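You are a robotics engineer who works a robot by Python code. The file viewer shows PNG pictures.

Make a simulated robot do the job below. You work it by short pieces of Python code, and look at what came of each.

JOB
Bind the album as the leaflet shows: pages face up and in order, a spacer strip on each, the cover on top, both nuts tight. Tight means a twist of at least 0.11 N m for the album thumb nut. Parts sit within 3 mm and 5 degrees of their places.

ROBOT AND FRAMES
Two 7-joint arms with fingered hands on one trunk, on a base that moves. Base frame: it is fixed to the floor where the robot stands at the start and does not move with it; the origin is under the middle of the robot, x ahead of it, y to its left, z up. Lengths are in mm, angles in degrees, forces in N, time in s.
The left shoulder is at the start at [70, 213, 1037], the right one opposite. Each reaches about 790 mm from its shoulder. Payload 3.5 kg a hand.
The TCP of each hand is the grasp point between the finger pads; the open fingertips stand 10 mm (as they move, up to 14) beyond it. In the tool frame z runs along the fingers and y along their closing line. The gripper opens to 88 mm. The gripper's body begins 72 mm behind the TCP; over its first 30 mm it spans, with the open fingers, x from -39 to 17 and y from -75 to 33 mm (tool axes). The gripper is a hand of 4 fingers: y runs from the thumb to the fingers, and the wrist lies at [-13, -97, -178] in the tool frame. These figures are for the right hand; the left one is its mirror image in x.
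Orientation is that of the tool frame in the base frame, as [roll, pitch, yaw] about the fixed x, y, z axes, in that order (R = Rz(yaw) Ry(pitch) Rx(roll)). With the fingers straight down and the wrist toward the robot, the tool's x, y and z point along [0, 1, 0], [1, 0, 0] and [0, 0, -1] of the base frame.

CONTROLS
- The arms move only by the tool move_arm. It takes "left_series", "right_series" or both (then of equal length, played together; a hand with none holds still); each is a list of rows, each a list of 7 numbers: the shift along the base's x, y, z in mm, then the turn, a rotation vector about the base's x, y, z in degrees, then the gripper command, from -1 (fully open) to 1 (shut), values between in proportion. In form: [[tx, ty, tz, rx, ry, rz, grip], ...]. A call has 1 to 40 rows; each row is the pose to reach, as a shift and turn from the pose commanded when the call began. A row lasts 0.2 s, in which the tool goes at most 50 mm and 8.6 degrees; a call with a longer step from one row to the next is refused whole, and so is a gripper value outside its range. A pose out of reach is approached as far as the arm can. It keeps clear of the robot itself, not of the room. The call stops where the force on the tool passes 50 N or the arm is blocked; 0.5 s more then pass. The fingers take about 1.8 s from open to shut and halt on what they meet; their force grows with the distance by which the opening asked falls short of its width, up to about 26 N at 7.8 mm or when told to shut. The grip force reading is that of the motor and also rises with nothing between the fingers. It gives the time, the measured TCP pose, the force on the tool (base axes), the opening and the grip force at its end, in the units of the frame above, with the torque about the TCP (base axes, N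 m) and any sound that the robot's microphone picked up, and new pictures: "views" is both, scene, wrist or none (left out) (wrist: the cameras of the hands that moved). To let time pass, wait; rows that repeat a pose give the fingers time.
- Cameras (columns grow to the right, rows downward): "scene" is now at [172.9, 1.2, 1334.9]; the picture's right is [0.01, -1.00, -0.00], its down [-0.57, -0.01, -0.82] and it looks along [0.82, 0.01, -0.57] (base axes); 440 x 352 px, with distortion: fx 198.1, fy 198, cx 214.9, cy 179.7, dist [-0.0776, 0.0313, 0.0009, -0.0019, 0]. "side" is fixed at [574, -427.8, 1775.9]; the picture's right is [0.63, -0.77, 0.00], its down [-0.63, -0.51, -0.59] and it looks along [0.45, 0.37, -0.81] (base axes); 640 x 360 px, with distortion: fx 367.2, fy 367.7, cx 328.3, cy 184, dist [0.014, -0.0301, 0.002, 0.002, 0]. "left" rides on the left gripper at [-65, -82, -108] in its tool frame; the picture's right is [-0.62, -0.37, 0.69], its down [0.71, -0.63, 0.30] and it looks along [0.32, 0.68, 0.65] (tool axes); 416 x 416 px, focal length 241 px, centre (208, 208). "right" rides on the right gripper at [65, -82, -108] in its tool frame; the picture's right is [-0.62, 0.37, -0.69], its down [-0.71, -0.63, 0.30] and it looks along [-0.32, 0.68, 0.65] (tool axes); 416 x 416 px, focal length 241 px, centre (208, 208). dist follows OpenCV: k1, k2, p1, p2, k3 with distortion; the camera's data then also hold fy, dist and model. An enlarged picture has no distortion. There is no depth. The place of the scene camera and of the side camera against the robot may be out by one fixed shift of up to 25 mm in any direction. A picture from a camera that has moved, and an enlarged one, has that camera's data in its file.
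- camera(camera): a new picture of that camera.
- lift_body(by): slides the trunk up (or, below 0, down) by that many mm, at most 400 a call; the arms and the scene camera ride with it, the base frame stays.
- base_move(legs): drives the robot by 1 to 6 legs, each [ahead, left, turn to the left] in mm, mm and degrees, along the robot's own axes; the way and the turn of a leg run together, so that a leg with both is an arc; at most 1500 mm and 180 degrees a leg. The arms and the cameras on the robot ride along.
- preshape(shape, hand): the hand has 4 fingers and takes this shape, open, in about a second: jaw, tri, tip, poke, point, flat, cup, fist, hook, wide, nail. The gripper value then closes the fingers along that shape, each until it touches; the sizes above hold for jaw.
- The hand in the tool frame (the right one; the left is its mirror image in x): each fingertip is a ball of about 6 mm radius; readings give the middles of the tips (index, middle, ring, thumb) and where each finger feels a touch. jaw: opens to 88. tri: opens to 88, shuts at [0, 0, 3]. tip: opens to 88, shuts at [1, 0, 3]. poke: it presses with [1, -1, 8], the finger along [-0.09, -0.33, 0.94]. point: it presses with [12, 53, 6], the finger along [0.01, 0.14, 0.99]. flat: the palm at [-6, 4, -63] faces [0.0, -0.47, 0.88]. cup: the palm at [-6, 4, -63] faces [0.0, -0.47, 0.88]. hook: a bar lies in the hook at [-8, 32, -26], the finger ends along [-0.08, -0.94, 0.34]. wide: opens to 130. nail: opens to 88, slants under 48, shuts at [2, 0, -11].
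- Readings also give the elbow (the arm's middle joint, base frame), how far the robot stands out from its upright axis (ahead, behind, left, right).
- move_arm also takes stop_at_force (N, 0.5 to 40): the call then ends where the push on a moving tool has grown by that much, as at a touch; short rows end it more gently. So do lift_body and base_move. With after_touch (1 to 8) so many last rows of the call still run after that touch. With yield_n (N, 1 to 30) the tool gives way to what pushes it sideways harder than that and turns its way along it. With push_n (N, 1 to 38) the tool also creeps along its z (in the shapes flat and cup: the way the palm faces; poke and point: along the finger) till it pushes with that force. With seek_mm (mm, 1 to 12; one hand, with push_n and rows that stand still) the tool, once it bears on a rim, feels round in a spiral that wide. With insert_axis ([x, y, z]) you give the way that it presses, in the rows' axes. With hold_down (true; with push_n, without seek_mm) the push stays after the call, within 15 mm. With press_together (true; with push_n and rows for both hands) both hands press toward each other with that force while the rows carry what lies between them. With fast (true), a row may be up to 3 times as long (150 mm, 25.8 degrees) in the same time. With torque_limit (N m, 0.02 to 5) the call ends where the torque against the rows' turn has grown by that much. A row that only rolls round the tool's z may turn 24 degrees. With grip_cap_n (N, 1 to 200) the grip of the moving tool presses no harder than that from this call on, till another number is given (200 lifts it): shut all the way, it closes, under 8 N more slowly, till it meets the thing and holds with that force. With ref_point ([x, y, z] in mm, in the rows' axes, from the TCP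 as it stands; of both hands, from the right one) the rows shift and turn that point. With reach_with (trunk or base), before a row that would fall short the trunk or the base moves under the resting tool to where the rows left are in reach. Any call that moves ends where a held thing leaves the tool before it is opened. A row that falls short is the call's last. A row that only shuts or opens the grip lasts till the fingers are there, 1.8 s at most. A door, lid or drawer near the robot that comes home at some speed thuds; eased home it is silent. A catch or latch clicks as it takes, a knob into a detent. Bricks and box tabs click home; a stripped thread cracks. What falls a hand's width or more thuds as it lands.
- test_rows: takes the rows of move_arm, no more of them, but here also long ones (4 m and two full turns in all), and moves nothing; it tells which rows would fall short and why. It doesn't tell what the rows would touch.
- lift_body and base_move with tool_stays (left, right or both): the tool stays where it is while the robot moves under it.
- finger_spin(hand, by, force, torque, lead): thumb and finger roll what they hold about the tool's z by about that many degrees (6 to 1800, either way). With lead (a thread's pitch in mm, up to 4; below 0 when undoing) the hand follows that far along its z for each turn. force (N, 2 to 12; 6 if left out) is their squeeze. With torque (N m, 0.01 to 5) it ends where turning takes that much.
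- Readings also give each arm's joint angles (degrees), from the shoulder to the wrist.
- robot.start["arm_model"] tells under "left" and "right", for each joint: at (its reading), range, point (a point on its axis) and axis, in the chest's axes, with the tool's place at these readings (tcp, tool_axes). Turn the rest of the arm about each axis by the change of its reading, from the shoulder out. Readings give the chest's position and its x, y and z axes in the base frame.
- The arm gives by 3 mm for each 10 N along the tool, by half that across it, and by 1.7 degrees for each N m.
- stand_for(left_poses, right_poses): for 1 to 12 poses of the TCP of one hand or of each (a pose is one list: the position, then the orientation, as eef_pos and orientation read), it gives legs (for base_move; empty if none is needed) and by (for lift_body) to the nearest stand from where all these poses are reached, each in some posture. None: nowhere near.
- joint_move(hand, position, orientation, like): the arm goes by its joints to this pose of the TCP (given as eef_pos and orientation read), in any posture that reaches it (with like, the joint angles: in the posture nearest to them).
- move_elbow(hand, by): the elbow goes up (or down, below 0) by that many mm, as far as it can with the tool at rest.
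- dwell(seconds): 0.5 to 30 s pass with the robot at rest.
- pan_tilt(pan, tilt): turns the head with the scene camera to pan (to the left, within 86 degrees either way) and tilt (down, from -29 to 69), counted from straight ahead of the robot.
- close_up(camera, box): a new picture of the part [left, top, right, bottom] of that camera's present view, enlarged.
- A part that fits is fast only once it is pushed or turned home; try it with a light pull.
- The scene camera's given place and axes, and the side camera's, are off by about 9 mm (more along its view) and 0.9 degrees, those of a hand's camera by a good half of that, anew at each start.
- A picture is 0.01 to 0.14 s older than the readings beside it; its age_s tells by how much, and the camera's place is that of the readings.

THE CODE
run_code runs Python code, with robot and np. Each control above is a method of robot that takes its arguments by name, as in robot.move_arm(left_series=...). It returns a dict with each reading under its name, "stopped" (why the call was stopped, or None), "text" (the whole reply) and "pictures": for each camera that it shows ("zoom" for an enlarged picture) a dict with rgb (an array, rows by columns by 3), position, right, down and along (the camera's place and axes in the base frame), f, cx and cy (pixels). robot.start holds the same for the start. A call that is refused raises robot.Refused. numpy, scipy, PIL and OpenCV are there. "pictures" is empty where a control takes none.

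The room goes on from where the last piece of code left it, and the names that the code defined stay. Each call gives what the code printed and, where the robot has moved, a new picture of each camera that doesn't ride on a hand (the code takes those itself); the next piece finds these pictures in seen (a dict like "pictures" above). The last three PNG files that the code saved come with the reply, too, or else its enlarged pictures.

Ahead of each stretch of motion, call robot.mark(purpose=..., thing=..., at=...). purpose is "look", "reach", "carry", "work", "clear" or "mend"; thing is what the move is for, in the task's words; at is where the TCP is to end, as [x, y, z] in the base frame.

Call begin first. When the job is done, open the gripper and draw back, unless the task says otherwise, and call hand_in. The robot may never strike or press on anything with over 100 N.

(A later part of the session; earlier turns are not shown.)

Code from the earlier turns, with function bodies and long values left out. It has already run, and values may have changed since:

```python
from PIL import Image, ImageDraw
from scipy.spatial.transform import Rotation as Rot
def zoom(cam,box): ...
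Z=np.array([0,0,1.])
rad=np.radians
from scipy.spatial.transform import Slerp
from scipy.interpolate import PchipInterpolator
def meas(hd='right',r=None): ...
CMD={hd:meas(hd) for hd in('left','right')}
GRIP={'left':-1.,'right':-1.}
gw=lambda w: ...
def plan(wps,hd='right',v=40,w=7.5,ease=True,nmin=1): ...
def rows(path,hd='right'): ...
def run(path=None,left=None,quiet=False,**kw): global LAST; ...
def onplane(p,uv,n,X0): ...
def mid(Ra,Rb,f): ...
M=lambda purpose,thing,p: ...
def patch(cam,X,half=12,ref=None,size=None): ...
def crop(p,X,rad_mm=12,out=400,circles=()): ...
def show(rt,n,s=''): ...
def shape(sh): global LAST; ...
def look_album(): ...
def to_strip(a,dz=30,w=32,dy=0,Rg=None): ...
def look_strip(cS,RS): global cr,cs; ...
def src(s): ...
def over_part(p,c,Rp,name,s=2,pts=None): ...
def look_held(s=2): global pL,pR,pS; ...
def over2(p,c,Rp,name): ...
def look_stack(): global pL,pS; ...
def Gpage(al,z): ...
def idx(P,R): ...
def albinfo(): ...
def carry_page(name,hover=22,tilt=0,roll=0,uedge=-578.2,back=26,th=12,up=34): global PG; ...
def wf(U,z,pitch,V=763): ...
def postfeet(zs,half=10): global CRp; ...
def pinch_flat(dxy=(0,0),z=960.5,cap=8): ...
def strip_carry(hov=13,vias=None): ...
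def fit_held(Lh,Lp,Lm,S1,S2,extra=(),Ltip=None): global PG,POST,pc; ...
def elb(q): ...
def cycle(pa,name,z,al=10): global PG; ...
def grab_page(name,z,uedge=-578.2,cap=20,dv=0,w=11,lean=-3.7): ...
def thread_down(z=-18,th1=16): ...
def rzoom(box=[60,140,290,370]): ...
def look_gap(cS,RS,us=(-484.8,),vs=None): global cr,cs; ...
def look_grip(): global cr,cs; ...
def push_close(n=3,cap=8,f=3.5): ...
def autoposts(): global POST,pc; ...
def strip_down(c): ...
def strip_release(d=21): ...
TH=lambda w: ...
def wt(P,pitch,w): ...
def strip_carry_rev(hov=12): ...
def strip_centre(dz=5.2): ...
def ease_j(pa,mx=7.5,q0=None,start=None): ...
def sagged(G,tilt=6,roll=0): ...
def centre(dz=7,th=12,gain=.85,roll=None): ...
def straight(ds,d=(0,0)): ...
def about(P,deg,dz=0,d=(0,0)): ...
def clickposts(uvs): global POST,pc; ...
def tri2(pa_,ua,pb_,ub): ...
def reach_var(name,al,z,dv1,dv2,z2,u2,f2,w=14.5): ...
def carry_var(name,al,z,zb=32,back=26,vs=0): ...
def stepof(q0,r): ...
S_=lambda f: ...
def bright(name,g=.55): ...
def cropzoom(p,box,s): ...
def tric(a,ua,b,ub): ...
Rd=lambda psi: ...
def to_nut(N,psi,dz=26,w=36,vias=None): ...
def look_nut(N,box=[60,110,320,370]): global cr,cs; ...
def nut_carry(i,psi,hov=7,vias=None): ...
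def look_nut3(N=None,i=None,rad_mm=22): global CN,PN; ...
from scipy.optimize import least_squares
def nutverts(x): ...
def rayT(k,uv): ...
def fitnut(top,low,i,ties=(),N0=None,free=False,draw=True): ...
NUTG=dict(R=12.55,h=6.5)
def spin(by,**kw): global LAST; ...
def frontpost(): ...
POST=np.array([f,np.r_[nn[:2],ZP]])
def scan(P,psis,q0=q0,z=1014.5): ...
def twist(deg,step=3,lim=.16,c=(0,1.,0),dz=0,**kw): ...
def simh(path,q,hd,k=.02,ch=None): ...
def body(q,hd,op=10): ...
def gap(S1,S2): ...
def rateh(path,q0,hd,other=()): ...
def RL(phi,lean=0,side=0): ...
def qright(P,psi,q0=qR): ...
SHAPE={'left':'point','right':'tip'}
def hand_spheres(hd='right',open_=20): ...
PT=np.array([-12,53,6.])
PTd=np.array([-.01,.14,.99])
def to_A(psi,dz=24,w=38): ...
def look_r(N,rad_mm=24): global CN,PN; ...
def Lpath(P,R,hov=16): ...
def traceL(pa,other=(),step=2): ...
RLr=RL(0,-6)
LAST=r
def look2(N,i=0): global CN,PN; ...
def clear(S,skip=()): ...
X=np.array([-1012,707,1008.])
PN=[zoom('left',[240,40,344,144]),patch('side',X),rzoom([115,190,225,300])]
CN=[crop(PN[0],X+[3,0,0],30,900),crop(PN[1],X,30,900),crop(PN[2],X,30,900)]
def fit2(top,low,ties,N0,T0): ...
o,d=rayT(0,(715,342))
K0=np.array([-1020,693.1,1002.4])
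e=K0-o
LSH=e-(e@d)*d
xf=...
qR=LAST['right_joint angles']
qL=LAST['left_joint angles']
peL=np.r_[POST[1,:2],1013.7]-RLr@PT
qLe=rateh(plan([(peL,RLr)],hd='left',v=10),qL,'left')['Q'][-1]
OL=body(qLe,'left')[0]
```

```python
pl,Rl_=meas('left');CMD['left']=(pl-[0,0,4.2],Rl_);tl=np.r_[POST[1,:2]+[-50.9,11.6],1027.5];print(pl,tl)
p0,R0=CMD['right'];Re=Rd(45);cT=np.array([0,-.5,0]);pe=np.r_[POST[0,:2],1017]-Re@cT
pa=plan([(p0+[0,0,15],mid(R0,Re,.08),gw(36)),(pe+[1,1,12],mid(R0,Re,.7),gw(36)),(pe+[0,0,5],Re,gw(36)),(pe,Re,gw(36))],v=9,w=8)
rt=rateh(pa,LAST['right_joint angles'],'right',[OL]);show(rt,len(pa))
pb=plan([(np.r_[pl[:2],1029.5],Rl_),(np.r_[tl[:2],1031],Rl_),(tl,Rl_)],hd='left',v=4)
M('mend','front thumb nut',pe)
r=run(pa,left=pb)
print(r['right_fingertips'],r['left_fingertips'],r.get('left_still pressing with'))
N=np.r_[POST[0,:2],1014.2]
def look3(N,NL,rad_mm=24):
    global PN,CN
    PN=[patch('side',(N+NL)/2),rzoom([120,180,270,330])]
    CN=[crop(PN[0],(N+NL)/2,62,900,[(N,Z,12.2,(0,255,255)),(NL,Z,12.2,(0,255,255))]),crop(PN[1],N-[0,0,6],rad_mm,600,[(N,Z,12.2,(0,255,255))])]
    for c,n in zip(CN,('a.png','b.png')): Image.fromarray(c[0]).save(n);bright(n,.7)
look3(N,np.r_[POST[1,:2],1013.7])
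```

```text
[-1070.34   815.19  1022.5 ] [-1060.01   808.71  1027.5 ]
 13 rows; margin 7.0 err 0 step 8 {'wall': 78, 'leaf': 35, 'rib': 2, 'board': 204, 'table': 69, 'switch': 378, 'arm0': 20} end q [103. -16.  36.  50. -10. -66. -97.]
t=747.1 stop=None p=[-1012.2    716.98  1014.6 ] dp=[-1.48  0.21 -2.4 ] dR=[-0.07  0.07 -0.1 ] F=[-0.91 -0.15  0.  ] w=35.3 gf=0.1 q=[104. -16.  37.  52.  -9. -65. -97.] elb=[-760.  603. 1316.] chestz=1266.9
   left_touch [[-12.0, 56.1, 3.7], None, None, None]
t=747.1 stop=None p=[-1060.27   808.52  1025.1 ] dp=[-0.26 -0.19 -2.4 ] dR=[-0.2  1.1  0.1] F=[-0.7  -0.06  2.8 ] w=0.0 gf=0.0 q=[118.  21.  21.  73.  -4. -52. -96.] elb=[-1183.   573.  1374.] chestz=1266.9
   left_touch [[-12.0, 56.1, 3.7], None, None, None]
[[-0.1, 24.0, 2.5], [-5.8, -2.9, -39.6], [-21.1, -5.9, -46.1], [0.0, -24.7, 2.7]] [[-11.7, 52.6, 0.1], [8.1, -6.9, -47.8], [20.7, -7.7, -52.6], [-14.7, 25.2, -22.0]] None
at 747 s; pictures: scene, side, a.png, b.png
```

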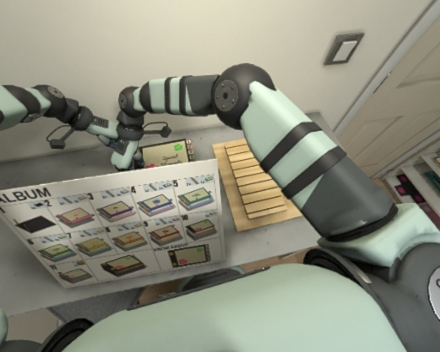

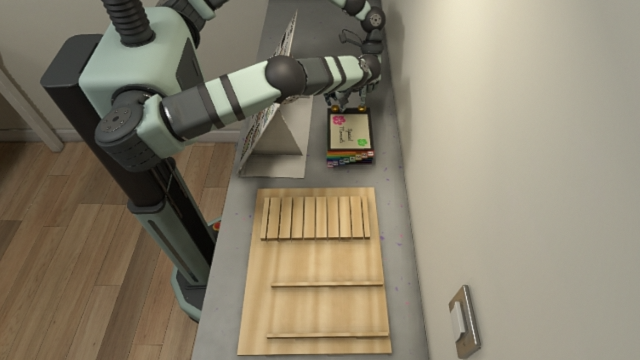

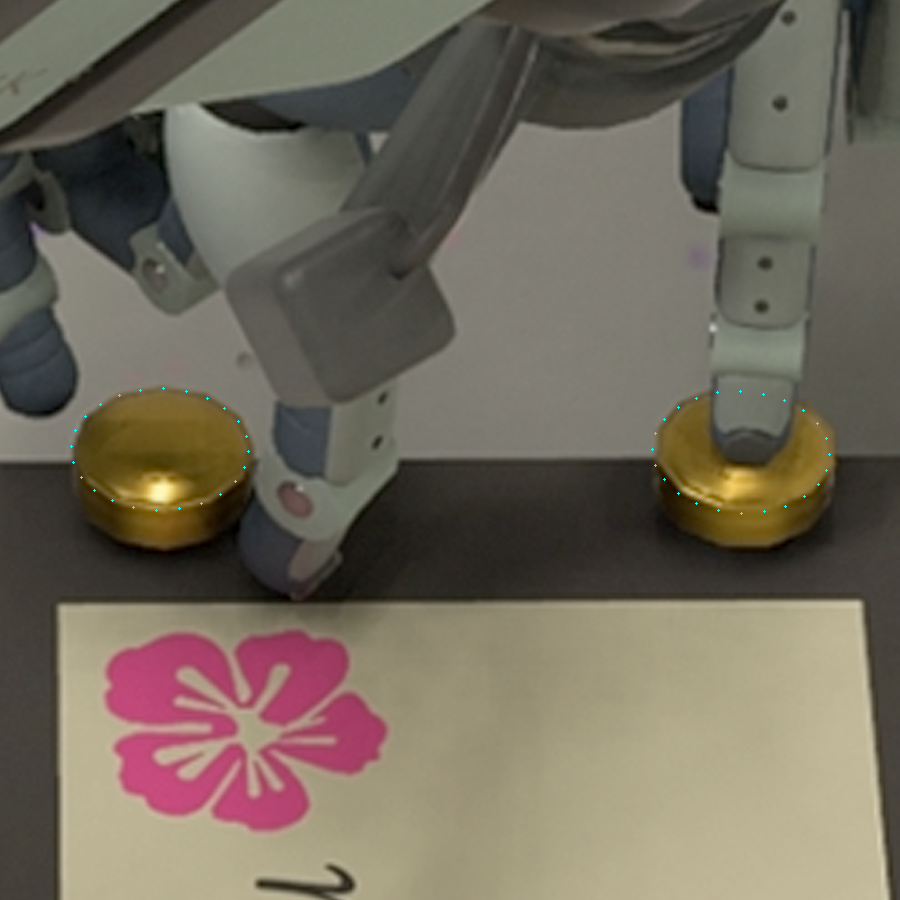

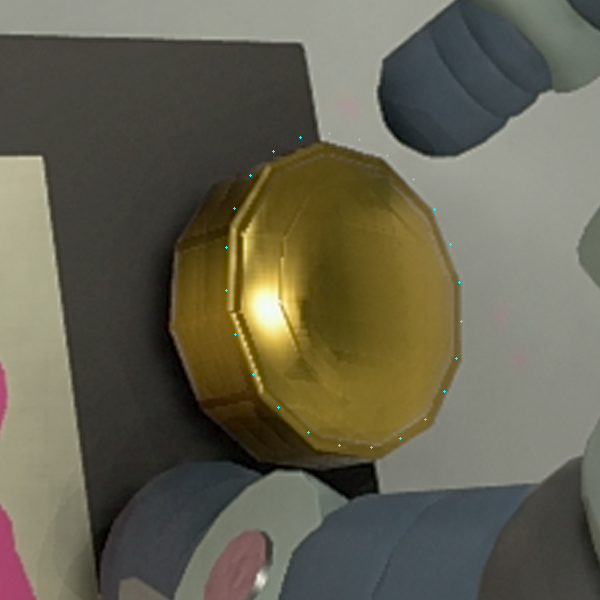

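```python
p0,R0=CMD['left'];M('work','album, held down by its rear nut',p0)
r=run(left=[(p0,R0,-1)]*4,push_n=14,hold_down=True)
p0,R0=CMD['right'];pe=p0+[1.5,.1,-.8]
M('work','front thumb nut',pe-[0,0,2.4])
r=run([(pe,R0,gw(31)),(pe,R0,1)],grip_cap_n=18)
print(r['right_fingertips'],r['right_ft_torque'],r.get('left_still pressing with'))
look3(N,np.r_[POST[1,:2],1014.2])
```

```text
t=748.3 stop=None p=[-1060.73   809.83  1024.8 ] dp=[0. 0. 0.] dR=[0. 0. 0.] F=[-4.22 -0.5  12.6 ] w=80.6 gf=0.0 q=[116.  22.  22.  72.  -5. -52. -96.] elb=[-1186.   573.  1368.] chestz=1267.1
   left_mean force [2.26, 2.57, 10.95]
   left_touch [[-12.0, 56.5, 3.1], None, None, None]
   right_mean force [0.16, 0.17, -0.12]
t=750.1 stop=None p=[-1009.58   716.2   1014.2 ] dp=[-0.36 -0.66 -2.  ] dR=[-0.28  0.14 -0.3 ] F=[ 3.35 -1.92  0.4 ] w=21.1 gf=17.9 q=[104. -15.  37.  52.  -9. -65. -97.] elb=[-759.  603. 1313.] chestz=1267.1
   left_touch [[-12.0, 57.9, 3.4], None, None, None]
   right_touch [[7.4, 8.3, 2.9], None, None, [0.3, -11.6, 1.9]]
[[9.3, 9.8, 2.7], [-7.0, -2.9, -44.9], [-21.0, -6.5, -49.6], [0.5, -16.1, 2.5]] [0.01, -0.01, -0.08] 14
at 750 s; pictures: scene, side, a.png, b.png
```

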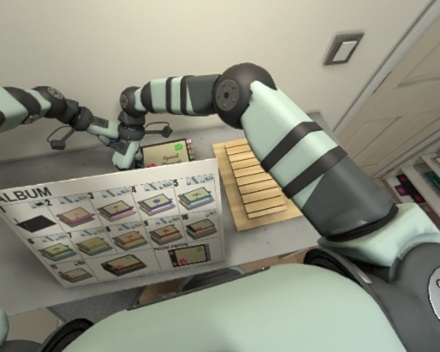

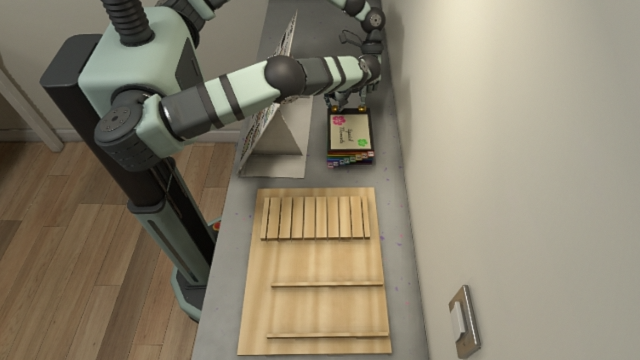

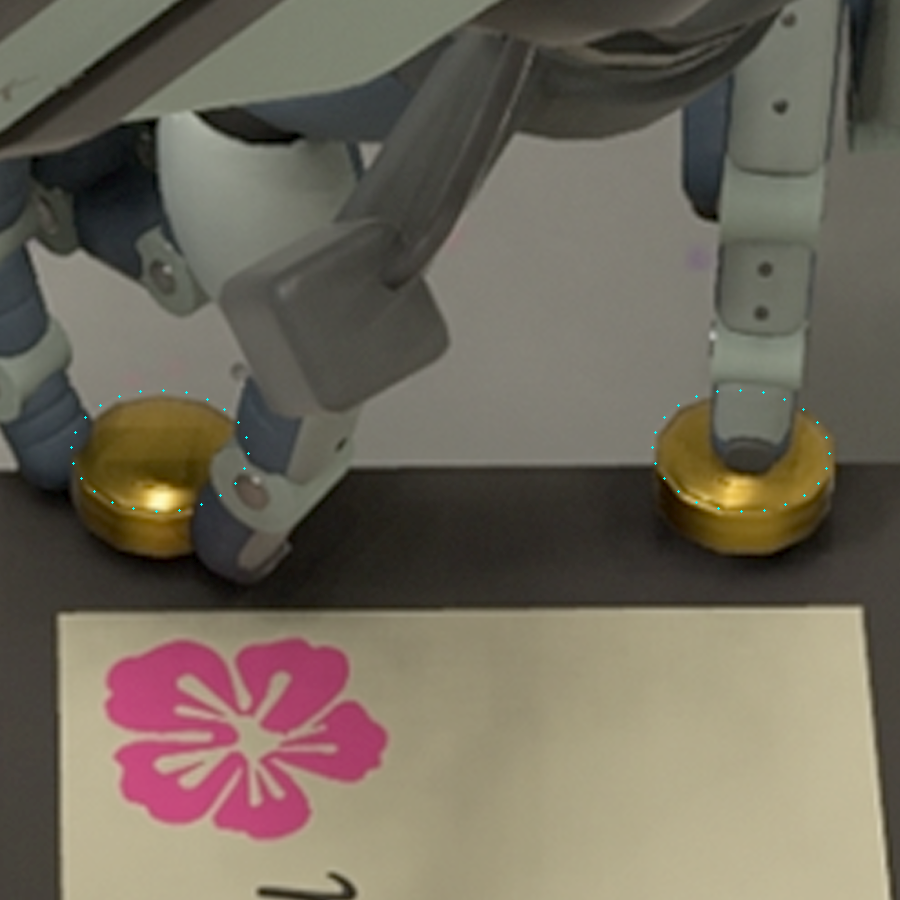

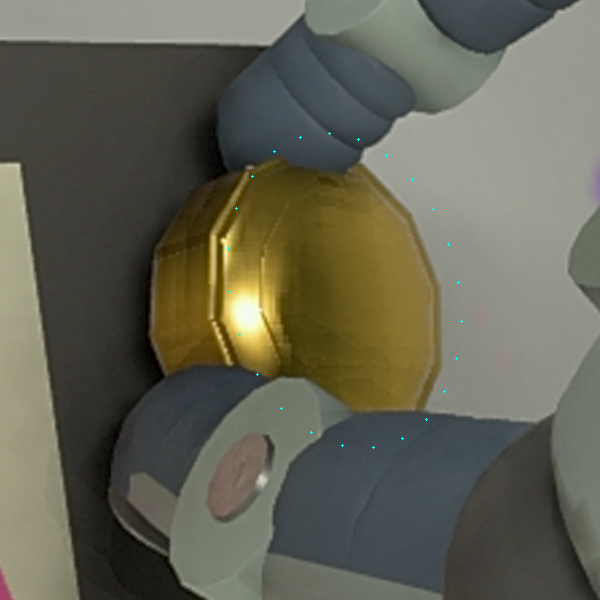

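```python
p0,R0=CMD['right']
M('mend','front thumb nut',p0)
r=run([(p0,R0,gw(34)),(p0+[0,0,6],R0,gw(38)),(p0+[0,0,15],R0,gw(44))])
r=shape('tri');SHAPE['right']='jaw'
print(meas()[0],r.get('left_still pressing with'),r['left_wrist_force'])
look3(N,np.r_[POST[1,:2],1014.2])
```

```text
t=752.9 stop=None p=[-1010.78   718.66  1029.8 ] dp=[-1.56  1.79 -1.4 ] dR=[-0.21  0.07 -0.1 ] F=[-0.09 -0.58  0.4 ] w=42.9 gf=0.0 q=[106. -15.  38.  53.  -9. -66. -96.] elb=[-752.  602. 1323.] chestz=1267.1
   left_touch [[-13.3, 57.0, 3.7], None, None, None]
tri 80.6 [[7.6, 45.6, 2.9], [-7.3, 45.0, 3.9], [-20.9, -6.8, -47.6], [-0.2, -49.5, 1.2]]
[-1010.79   718.8   1029.7 ] 14 [2.2, -0.1, 13.6]
at 754 s; pictures: scene, side, a.png, b.png
```

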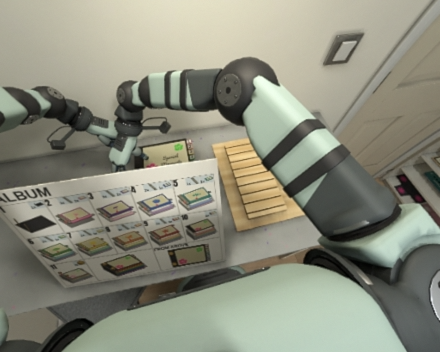

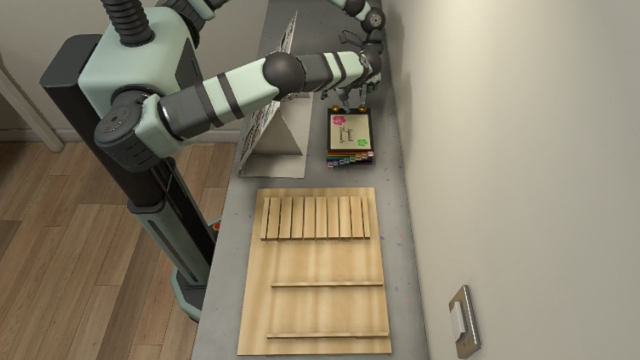

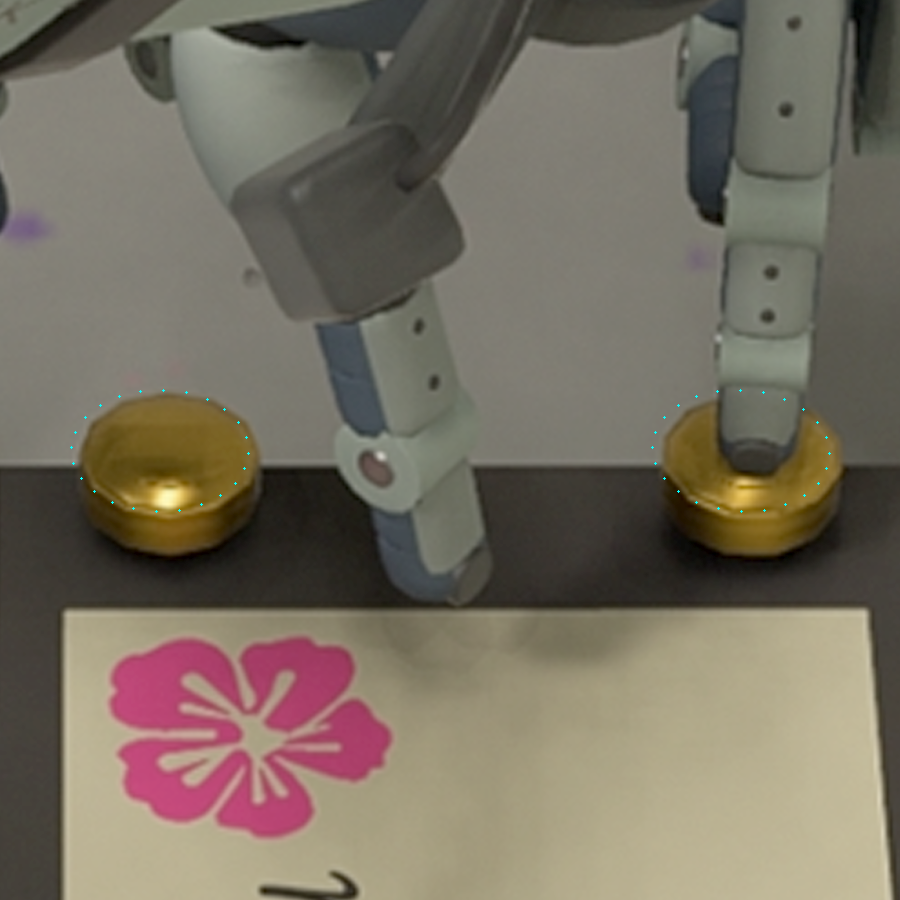

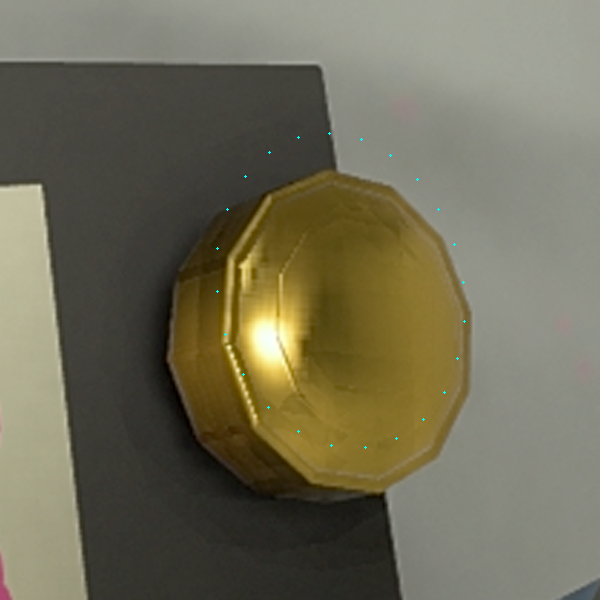

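```python
def fitr(top,low,k=1,z=1014.25):
    ob=[(rayT(k,u),0) for u in top]+[(rayT(k,u),1) for u in low];pm,Rm=meas();N0=onplane(*CN[k][1](*np.mean(top,0)),Z,[0,0,z])
    def res(y):
        V=nutverts(np.r_[y[:3],0,0,y[3],NUTG['R'],NUTG['h']]);o_=[]
        for (o,d),l in ob:
            e=V[l]-o;e=e-np.outer(e@d,d);o_+=list(e[np.argmin((e**2).sum(1))])
        return np.r_[o_,(y[2]-z)*2]
    b=min((least_squares(res,np.r_[N0,ph]) for ph in np.linspace(0,np.pi/6,5,endpoint=False)),key=lambda s:s.cost);y=b.x
    print(' rms %.2f nut'%np.sqrt(2*b.cost/len(ob)),y[:3].round(2),'in tool',(Rm.T@(y[:3]-pm)).round(2),'phase %.1f'%(np.degrees(y[3])%30));return y
y=fitr([(333,171),(393,188),(443,241),(472,317),(470,395),(440,460),(385,492),(316,482),(257,425),(224,343),(228,260),(268,197)],[(176,279),(167,357),(196,436),(253,492)])
pm,Rm=meas();p0,R0=CMD['right'];d=y[:3]-(pm+Rm@[0,-.8,0]);d[2]=-15.6;print(d)
pa=[(p0+d*[.3,.3,.05],R0,gw(66)),(p0+d*[.6,.6,.1],R0,gw(54)),(p0+d*[.9,.9,.2],R0,gw(44)),(p0+d*[1,1,.45],R0,gw(36)),(p0+d*[1,1,.75],R0,gw(34)),(p0+d,R0,gw(34))]
r=run(pa);print(r['right_fingertips'])
N=np.r_[y[:2],1014.25];look3(N,np.r_[POST[1,:2],1014.2])
```

```text
rms 0.33 nut [-1010.44   720.41  1014.23] in tool [-0.92 -1.44 15.46] phase 29.4
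[ -0.22   1.05 -15.6 ]
t=757.2 stop=None p=[-1008.77   717.62  1012.6 ] dp=[ 0.66 -0.29 -3.  ] dR=[-0.21  0.07 -0.1 ] F=[-0.54 -0.33  0.2 ] w=32.2 gf=0.0 q=[104. -16.  36.  51. -10. -65. -97.] elb=[-758.  603. 1310.] chestz=1267.1
   left_touch [[-12.9, 56.9, 4.3], None, None, None]
[[6.3, 20.5, 2.2], [-6.1, 20.9, 2.8], [-20.9, -6.8, -47.6], [1.6, -21.1, 1.8]]
at 757 s; pictures: scene, side, a.png, b.png
```

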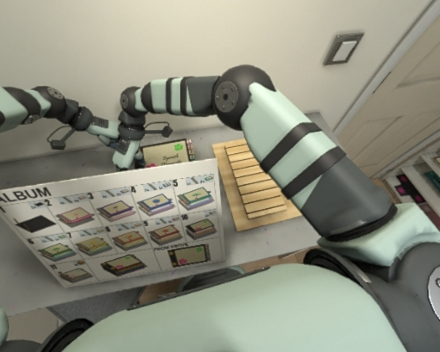

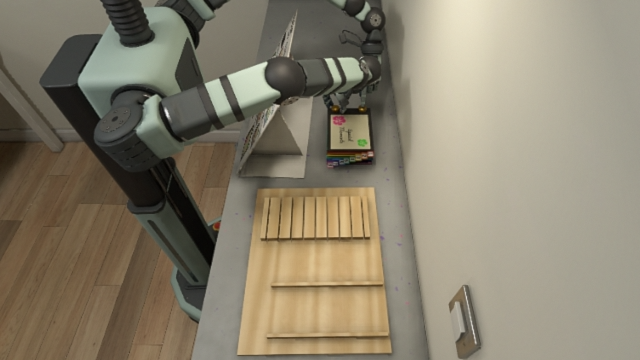

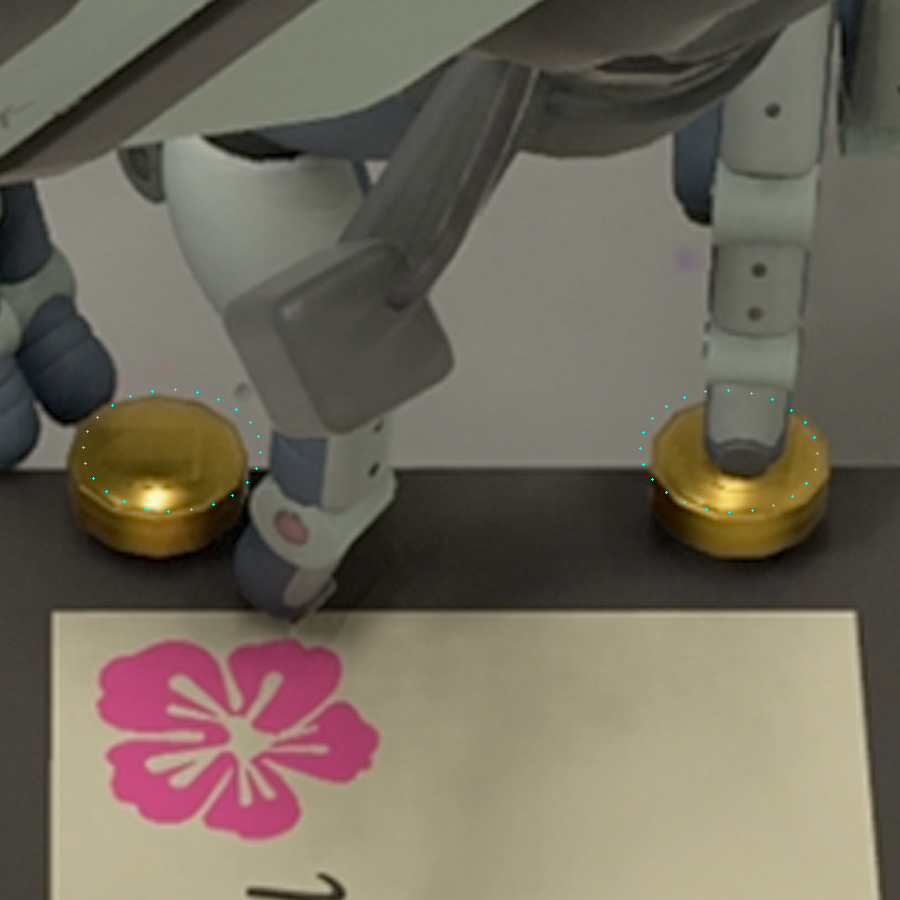

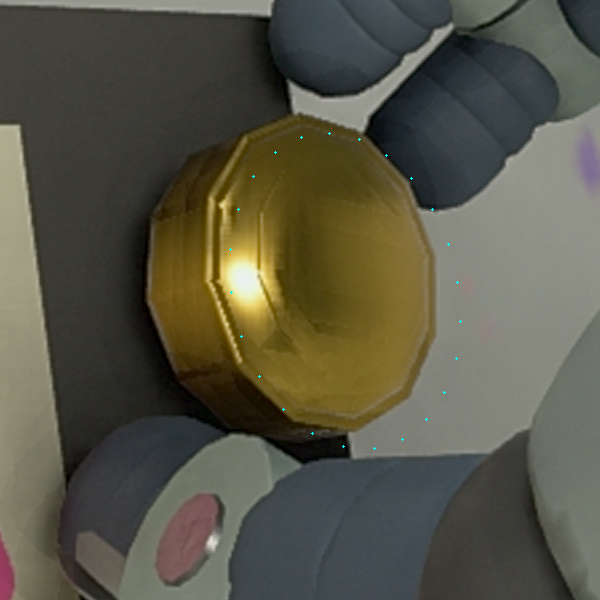

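```python
y=fitr([(300,114),(358,131),(408,182),(436,258),(437,337),(408,400),(355,432),(290,422),(236,365),(207,283),(210,200),(243,139)],[(153,220),(146,300),(175,376),(230,430)])
p0,R0=CMD['right']
M('work','front thumb nut',meas()[0])
r=run([(p0+[0,0,.5],R0,1)],grip_cap_n=24);print(r['right_fingertips'],r['right_ft_torque'])
N=np.r_[y[:2],1014.25];look3(N,np.r_[POST[1,:2],1014.2])
```

```text
rms 0.31 nut [-1008.28   718.86  1014.18] in tool [-0.53 -1.22 -1.58] phase 29.5
t=758.1 stop=None p=[-1009.57   717.77  1013.8 ] dp=[-0.13 -0.15 -2.3 ] dR=[-0.21  0.07 -0.1 ] F=[-1.46 -0.34  1.1 ] w=17.8 gf=18.1 q=[104. -16.  36.  52. -10. -65. -97.] elb=[-755.  602. 1312.] chestz=1267.1
   left_touch [[-12.6, 56.6, 3.9], None, None, None]
   right_touch [[4.2, 11.6, 4.1], [-6.8, 10.7, 3.7], None, [0.1, -12.5, 3.1]]
[[6.5, 14.8, 3.7], [-6.8, 15.6, 3.8], [-20.5, -5.4, -45.7], [-0.1, -16.7, 2.8]] [0.02, -0.01, -0.02]
at 758 s; pictures: scene, side, a.png, b.png
```

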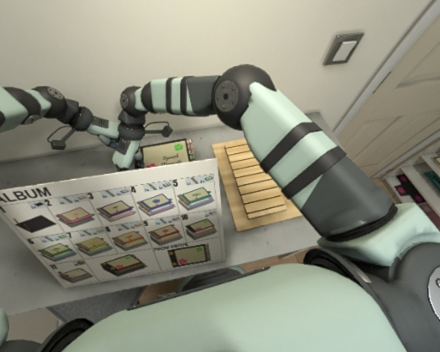

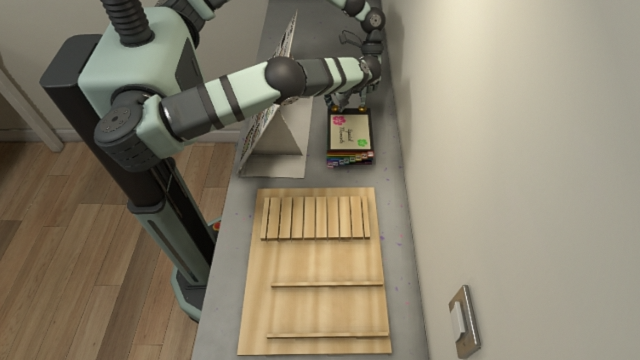

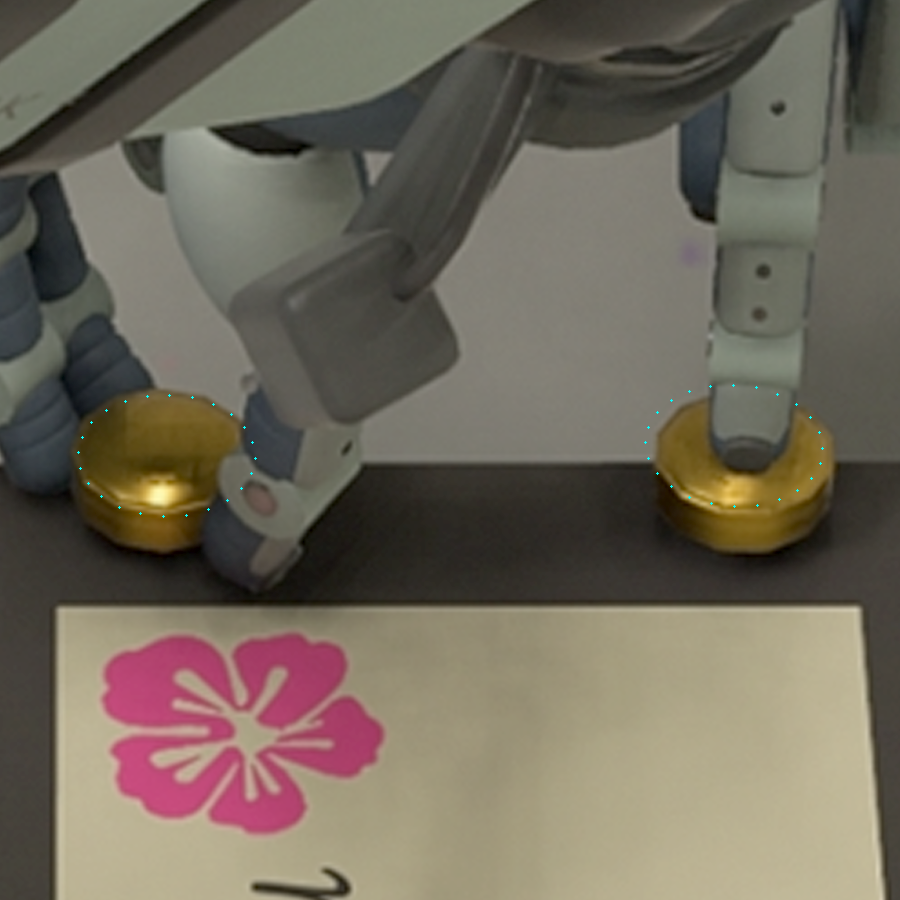

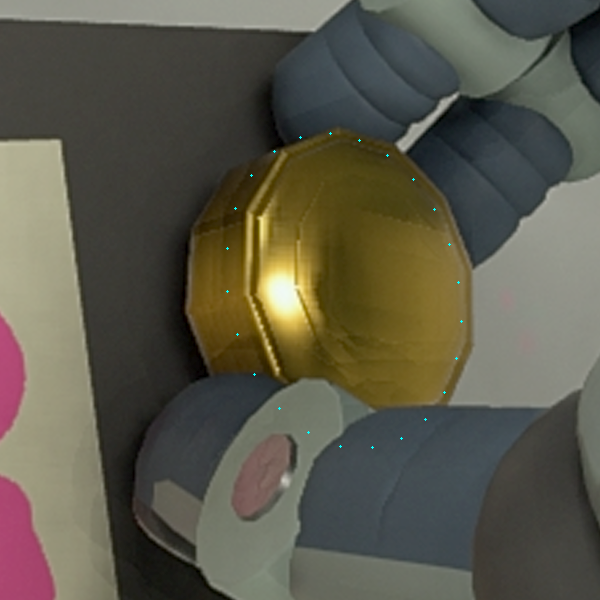

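```python
r=twist(-60,step=2.5,lim=.17,c=(-.4,-1.,0))
print(r['left_wrist_force'],r['left_ft_torque'])
look3(N,np.r_[POST[1,:2],1014.2])
```

```text
t=761.0 stop=stopped in row 8 (right hand): the torque grew by the amount asked; the commanded pose is now the measured one p=[-1009.17   717.3   1013.7 ] dp=[0. 0. 0.] dR=[0. 0. 0.] F=[ 0.52 -0.31 -0.1 ] w=13.7 gf=24.2 q=[109. -10.  39.  66.  -6. -48. -87.] elb=[-735.  608. 1341.] chestz=1267.1
   left_touch [[-12.9, 57.0, 4.6], None, None, None]
   right_touch [[4.7, 10.8, 3.4], [-5.5, 11.7, 2.6], None, [-1.9, -11.0, 1.7]]
 turned [ -0.1  -0.2 -17.8] torque [0.07, 0.0, 0.18] [[7.7, 12.5, 3.2], [-8.2, 14.5, 2.7], [-21.8, -2.7, -55.4], [-3.5, -13.3, 2.4]]
[2.3, -0.1, 13.8] [-0.39, 0.69, 0.07]
at 761 s; pictures: scene, side, a.png, b.png
```

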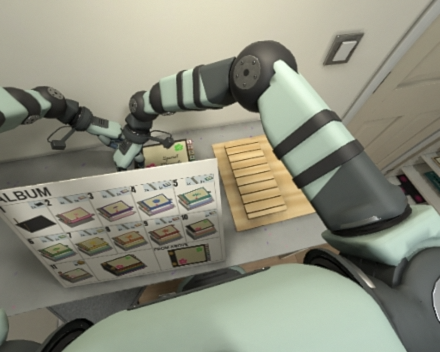

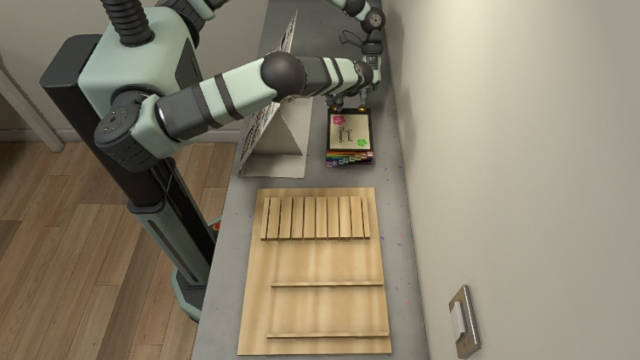

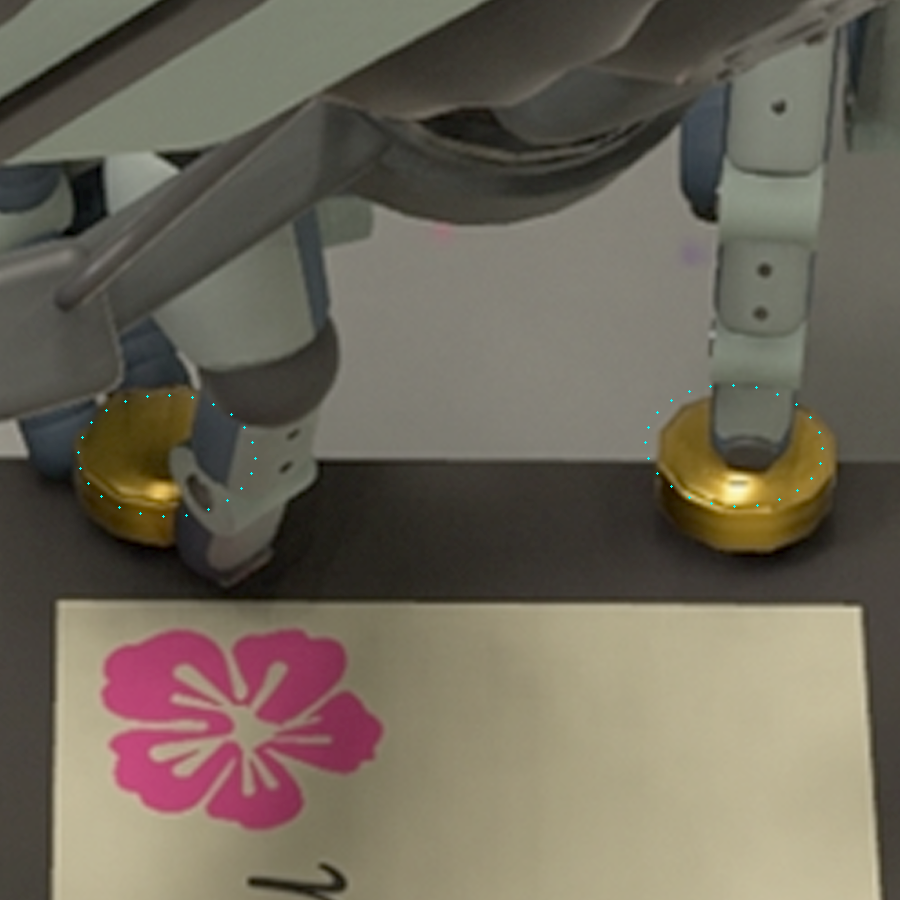

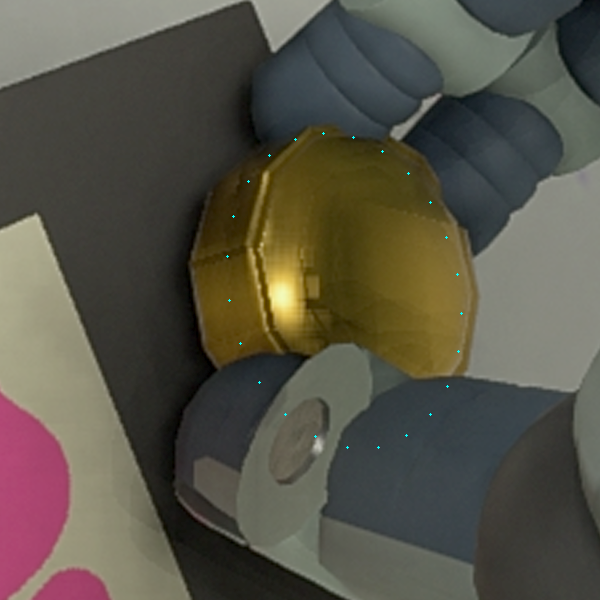

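```python
y=fitr([(310,127),(262,171),(246,246),(264,332),(465,215),(480,295),(467,368)],[(210,193),(191,262),(207,350)])
a=onplane(*CN[0][1](163,448),Z,[0,0,1014.25]);b=onplane(*CN[0][1](747,453),Z,[0,0,1014.25]);print(a,b,np.linalg.norm(a-b))
POST[0,:2]=a[:2];POST[1,:2]=b[:2];pc=POST.mean(0);albinfo()
qR=LAST['right_joint angles'];qL=LAST['left_joint angles']
psis=(20,10,0,-15,-30,-45);OR=[body(qright(POST[1],s,qR),'right',32)[0] for s in psis]
print([(s,{k:round(v) for k,v in clear(o).items() if v<50}) for s,o in zip(psis,OR)])
for phi in(-10,0,10,20):
    for lean,side in((-8,0),(0,0),(8,0),(0,8),(8,8),(0,15)):
        R=RL(phi,lean,side);p=np.r_[POST[0,:2],1014.2]-R@PT
        rt=rateh(plan([(p+[0,0,20],R,1),(p,R,1)],hd='left',v=20,w=5),qL,'left');S=body(rt['Q'][-1],'left')[0];c=clear(S)
        gs=[round(gap(S,o)) for o in OR]
        if min(gs[1:5]+[c['leaf']])>12: print(phi,lean,side,'mar %.0f'%rt['mar'][-1],'leaf %.0f rib %.0f'%(c['leaf'],c['rib']),gs,(R@PTd).round(2))
```

```text
rms 0.20 nut [-1010.8    718.73  1014.24] in tool [-2.01  0.8  -0.55] phase 28.9
[-1009.69   718.46  1014.25] [-1007.42   798.83  1014.25] 80.40507306591805
yaw -1.6 shift [-18.47 -18.29] 26.0 [[-1009.69   718.46  1010.4 ]
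 [-1007.42   798.83  1010.4 ]]
[(20, {'wall': 28, 'leaf': 11}), (10, {'wall': 43, 'leaf': 43}), (0, {}), (-15, {}), (-30, {}), (-45, {})]
-10 0 8 mar 43 leaf 44 rib 52 [12, 16, 19, 21, 23, 22] [ 0.16  0.1  -0.98]
-10 8 8 mar 49 leaf 25 rib 58 [11, 14, 18, 23, 25, 27] [ 0.29  0.07 -0.95]
-10 0 15 mar 41 leaf 31 rib 37 [17, 21, 26, 29, 31, 28] [ 0.18  0.22 -0.96]
0 0 8 mar 40 leaf 30 rib 24 [16, 20, 24, 26, 29, 28] [ 0.14  0.13 -0.98]
0 8 8 mar 45 leaf 15 rib 27 [17, 21, 25, 31, 33, 35] [ 0.28  0.12 -0.95]
0 0 15 mar 36 leaf 18 rib 9 [21, 25, 30, 35, 36, 34] [ 0.14  0.25 -0.96]
10 -8 0 mar 38 leaf 32 rib 31 [10, 14, 18, 20, 22, 22] [ 0.   -0.01 -1.  ]
10 0 0 mar 41 leaf 27 rib 20 [14, 17, 20, 26, 28, 30] [ 0.14  0.01 -0.99]
10 0 8 mar 35 leaf 18 rib 0 [23, 26, 30, 33, 35, 34] [ 0.12  0.15 -0.98]
20 -8 0 mar 35 leaf 16 rib 18 [16, 19, 23, 26, 28, 29] [ 0.   -0.01 -1.  ]
20 0 0 mar 35 leaf 15 rib 1 [22, 24, 28, 34, 36, 38] [ 0.13  0.04 -0.99]
at 761 s; pictures: none, as the robot has not moved
```

```python
RLf=RL(5,-4,4)
pl,Rl_=meas('left');CMD['left']=(pl-[0,0,4.2],Rl_);pr,Rr=CMD['right']
tipL=lambda p,R:p+R@PT
offL=np.r_[POST[1,:2],1014.2]-tipL(pl,Rl_);print('finger offset on rear nut',offL)
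eL=np.r_[POST[0,:2],1014.2+7]-RLf@PT-[offL[0],offL[1],0]*np.array([.5,.5,0])
Re=Rd(8);eR=np.r_[POST[1,:2],1016.5]-Re@[0,-.8,0];g=gw(36)
def timed(wps,hd,n):
    p0,R0=CMD[hd];ts=[0]+[w[0] for w in wps];P=PchipInterpolator(ts,[p0]+[w[1] for w in wps]);S=Slerp(ts,Rot.from_matrix([R0]+[w[2] for w in wps]));G=[GRIP[hd]]+[w[3] for w in wps]
    return [(P(t),S(t).as_matrix(),float(np.interp(t,ts,G))) for t in range(1,n+1)]
n=15
paR=timed([(1,pr,Rr,g),(3,pr+[0,0,1],Rr,g),(5,pr+[6,2,20],mid(Rr,Re,.15),g),(8,(pr+eR)/2+[28,0,26],mid(Rr,Re,.6),g),(12,eR+[6,-1,21],Re,g),(15,eR,Re,g)],'right',n)
paL=timed([(2,pl+[-1,0,8],Rl_,-1),(4,pl+[-20,-2,20],Rl_,-1),(8,(pl+eL)/2+[-42,0,22],mid(Rl_,RLf,.5),-1),(12,eL+[-16,0,14],RLf,-1),(15,eL,RLf,-1)],'left',n)
QR=rateh(paR,qR,'right');QL=rateh(paL,qL,'left');show(QR,n);show(QL,n)
print([round(gap(body(a,'right',36)[0],body(b,'left')[0])) for a,b in zip(QR['Q'],QL['Q'])])
print(robot.test_rows(right_series=rows(paR),left_series=rows(paL,'left'))['text'][:200])
```

```text
finger offset on rear nut [-0.52  1.04 -0.91]
 15 rows; margin 11.0 err 0 step 5 {'wall': 47, 'leaf': 48, 'rib': 63, 'board': 201, 'table': 65, 'switch': 379} end q [102. -12.  37.  46.  -4. -49. -75.]
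 15 rows; margin 34.0 err 0 step 5 {'wall': 56, 'leaf': 27, 'rib': 28, 'board': 246, 'table': 78, 'switch': 634} end q [133.  28.  12. 103.  -6. -31. -97.]
[34, 33, 34, 39, 39, 27, 14, 23, 24, 31, 25, 24, 21, 20, 19]
every row is in reach
left fingertips at the last pose, as now bent (base frame): [[1234.0, 105.0, 1022.0], [1284.0, 131.0, 1077.0], [1294.0, 123.0, 1083.0], [1248.0, 125.0, 1046.0]]
right fingertips
at 761 s; pictures: scene, side
```

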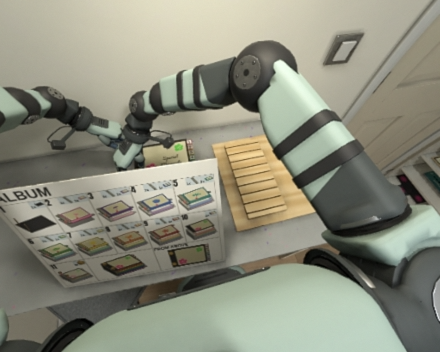

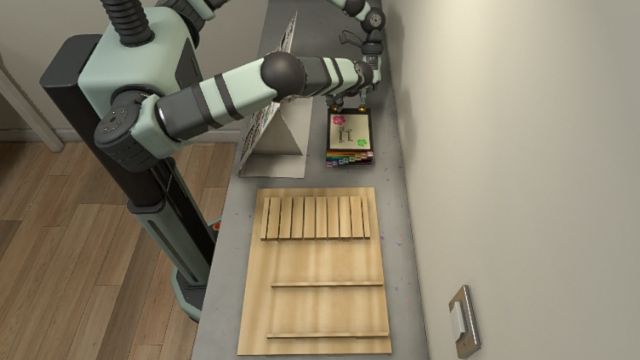

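```python
n=16
paR=timed([(1,pr,Rr,g),(4,pr+[0,0,1],Rr,g),(6,pr+[7,2,21],mid(Rr,Re,.15),g),(9,(pr+eR)/2+[34,0,26],mid(Rr,Re,.6),g),(13,eR+[5,-1,21],Re,g),(16,eR,Re,g)],'right',n)
paL=timed([(1,pl-[0,0,4],Rl_,-1),(3,pl+[-1,0,7],Rl_,-1),(5,pl+[-24,-2,20],Rl_,-1),(9,(pl+eL)/2+[-48,0,22],mid(Rl_,RLf,.5),-1),(13,eL+[-16,0,14],RLf,-1),(16,eL,RLf,-1)],'left',n)
QR=rateh(paR,qR,'right');QL=rateh(paL,qL,'left');show(QR,n);show(QL,n)
gs=[round(gap(body(a,'right',36)[0],body(b,'left')[0])) for a,b in zip(QR['Q'],QL['Q'])];print(gs)
assert min(gs)>16 and QL['cl']['leaf']>20
M('reach','rear thumb nut',eR)
r=run(paR,left=paL)
N=np.r_[POST[1,:2],1014.2];NL=np.r_[POST[0,:2],1014.2]
pl2,Rl2=meas('left');print('left tip-nut',tipL(pl2,Rl2)-NL,r['right_fingertips'])
look3(N,NL)
```

```text
16 rows; margin 11.0 err 0 step 6 {'wall': 47, 'leaf': 48, 'rib': 63, 'board': 197, 'table': 65, 'switch': 376} end q [102. -12.  37.  46.  -4. -49. -75.]
 16 rows; margin 34.0 err 0 step 5 {'wall': 56, 'leaf': 27, 'rib': 28, 'board': 245, 'table': 72, 'switch': 634} end q [133.  28.  12. 103.  -7. -31. -97.]
[34, 34, 33, 35, 40, 42, 30, 24, 35, 34, 34, 26, 23, 20, 20, 19]
t=766.1 stop=None p=[-1008.53   799.1   1016.8 ] dp=[-0.32  0.38  0.3 ] dR=[-0.18 -0.13 -0.19] F=[ 0.12 -0.63  0.  ] w=36.5 gf=0.1 q=[102. -12.  39.  48.  -1. -48. -77.] elb=[-739.  607. 1307.] chestz=1267.8
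t=766.1 stop=None p=[-1063.29   724.53  1027.7 ] dp=[-0.62 -0.09 -4.  ] dR=[-0.53  1.46  0.1 ] F=[-0.62 -0.26  0.  ] w=80.7 gf=0.0 q=[134.  28.  13. 105.  -4. -30. -98.] elb=[-1217.   519.  1430.] chestz=1267.8
left tip-nut [-0.63 -0.62  1.72] [[7.8, 23.6, 4.2], [-7.9, 23.1, 3.2], [-20.5, -6.0, -47.7], [0.6, -25.5, 1.9]]
at 766 s; pictures: scene, side, a.png, b.png
```

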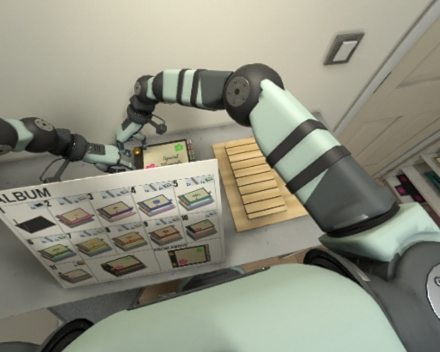

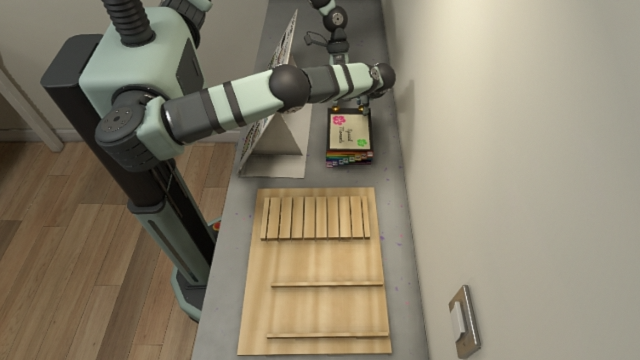

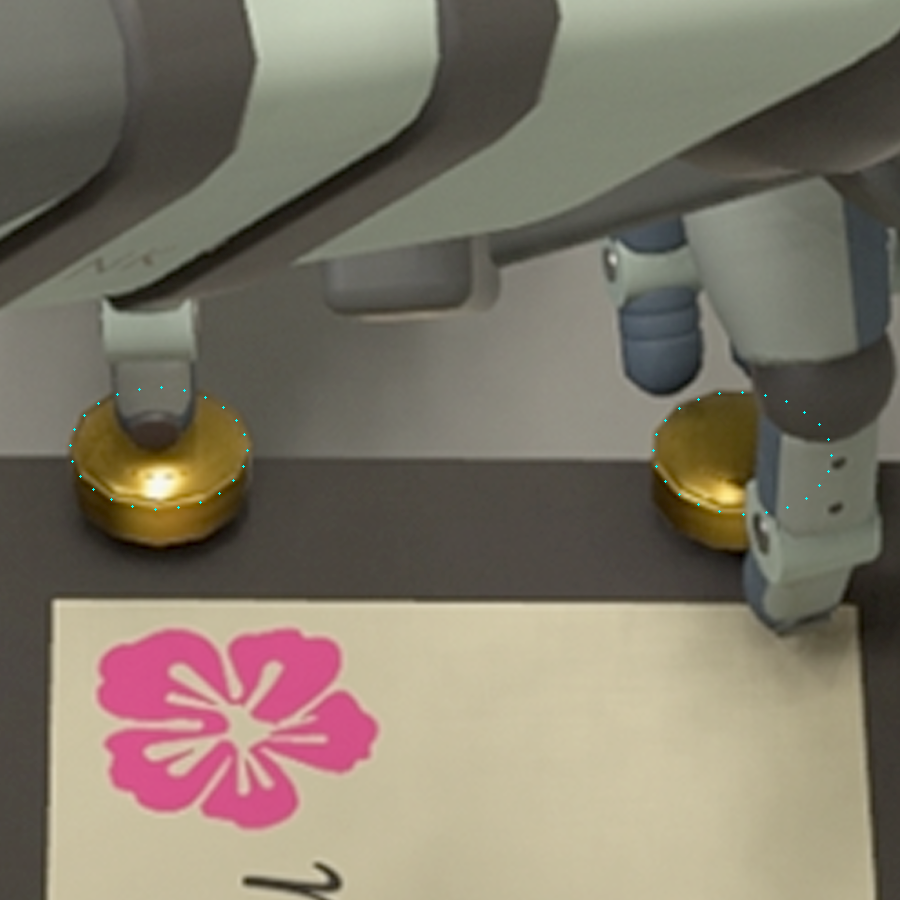

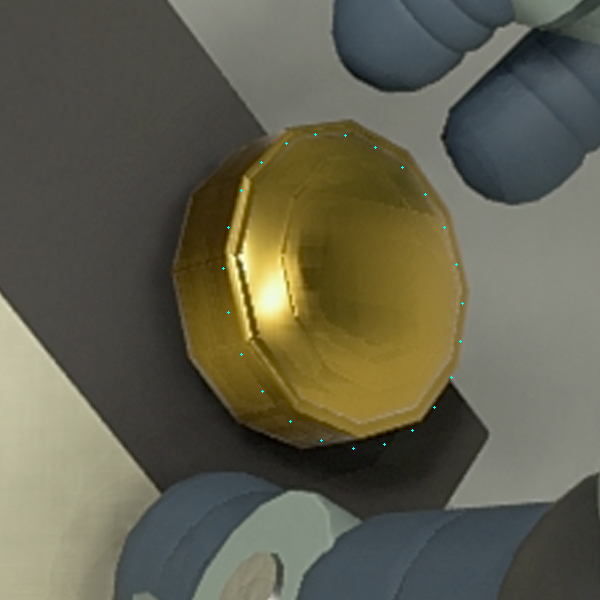

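```python
y=fitr([(349,120),(403,155),(449,213),(469,291),(459,369),(422,422),(360,437),(296,411),(245,341),(226,255),(243,176),(287,128)],[(192,188),(172,271),(189,356),(239,424),(302,449)])
p0,R0=CMD['left'];M('work','album, held down by its front nut',meas('left')[0]-[0,0,3])
r=run(left=[(p0+[.3,.4,-1],R0,-1)]+[(p0+[.6,.8,-2],R0,-1)]*4,push_n=14,hold_down=True)
pm,Rm=meas();p0,R0=CMD['right'];d=y[:3]-(pm+Rm@[0,-.8,0]);d[2]=-2.6;print(d)
M('work','rear thumb nut',pm+d)
r=run([(p0+d*.6,R0,gw(33)),(p0+d,R0,gw(31))]);print(r['right_fingertips'])
look3(N,NL)
```

```text
rms 0.21 nut [-1008.5    798.5   1014.25] in tool [0.59 0.06 2.55] phase 11.8
t=767.2 stop=None p=[-1064.1    724.96  1025.2 ] dp=[0. 0. 0.] dR=[0. 0. 0.] F=[-4.22 -0.5  13.4 ] w=80.7 gf=0.1 q=[132.  29.  13. 104.  -5. -31. -98.] elb=[-1222.   524.  1420.] chestz=1268.1
   left_mean force [3.33, 4.43, 15.02]
   left_touch [[-15.9, 56.1, 4.2], None, None, None]
   right_mean force [0.26, 0.25, 0.18]
[-1.34 -0.61 -2.6 ]
t=768.1 stop=None p=[-1008.29   797.99  1015.  ] dp=[ 1.26 -0.12  1.1 ] dR=[-0.17 -0.23 -0.19] F=[-0.37  0.18  0.2 ] w=30.3 gf=0.0 q=[102. -12.  38.  48.  -1. -48. -77.] elb=[-742.  612. 1305.] chestz=1268.2
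   left_touch [[-15.2, 56.4, 4.2], None, None, None]
[[6.7, 20.0, 3.2], [-7.5, 20.1, 2.9], [-20.5, -6.0, -47.7], [-0.1, -21.3, 1.6]]
at 768 s; pictures: scene, side, a.png, b.png
```

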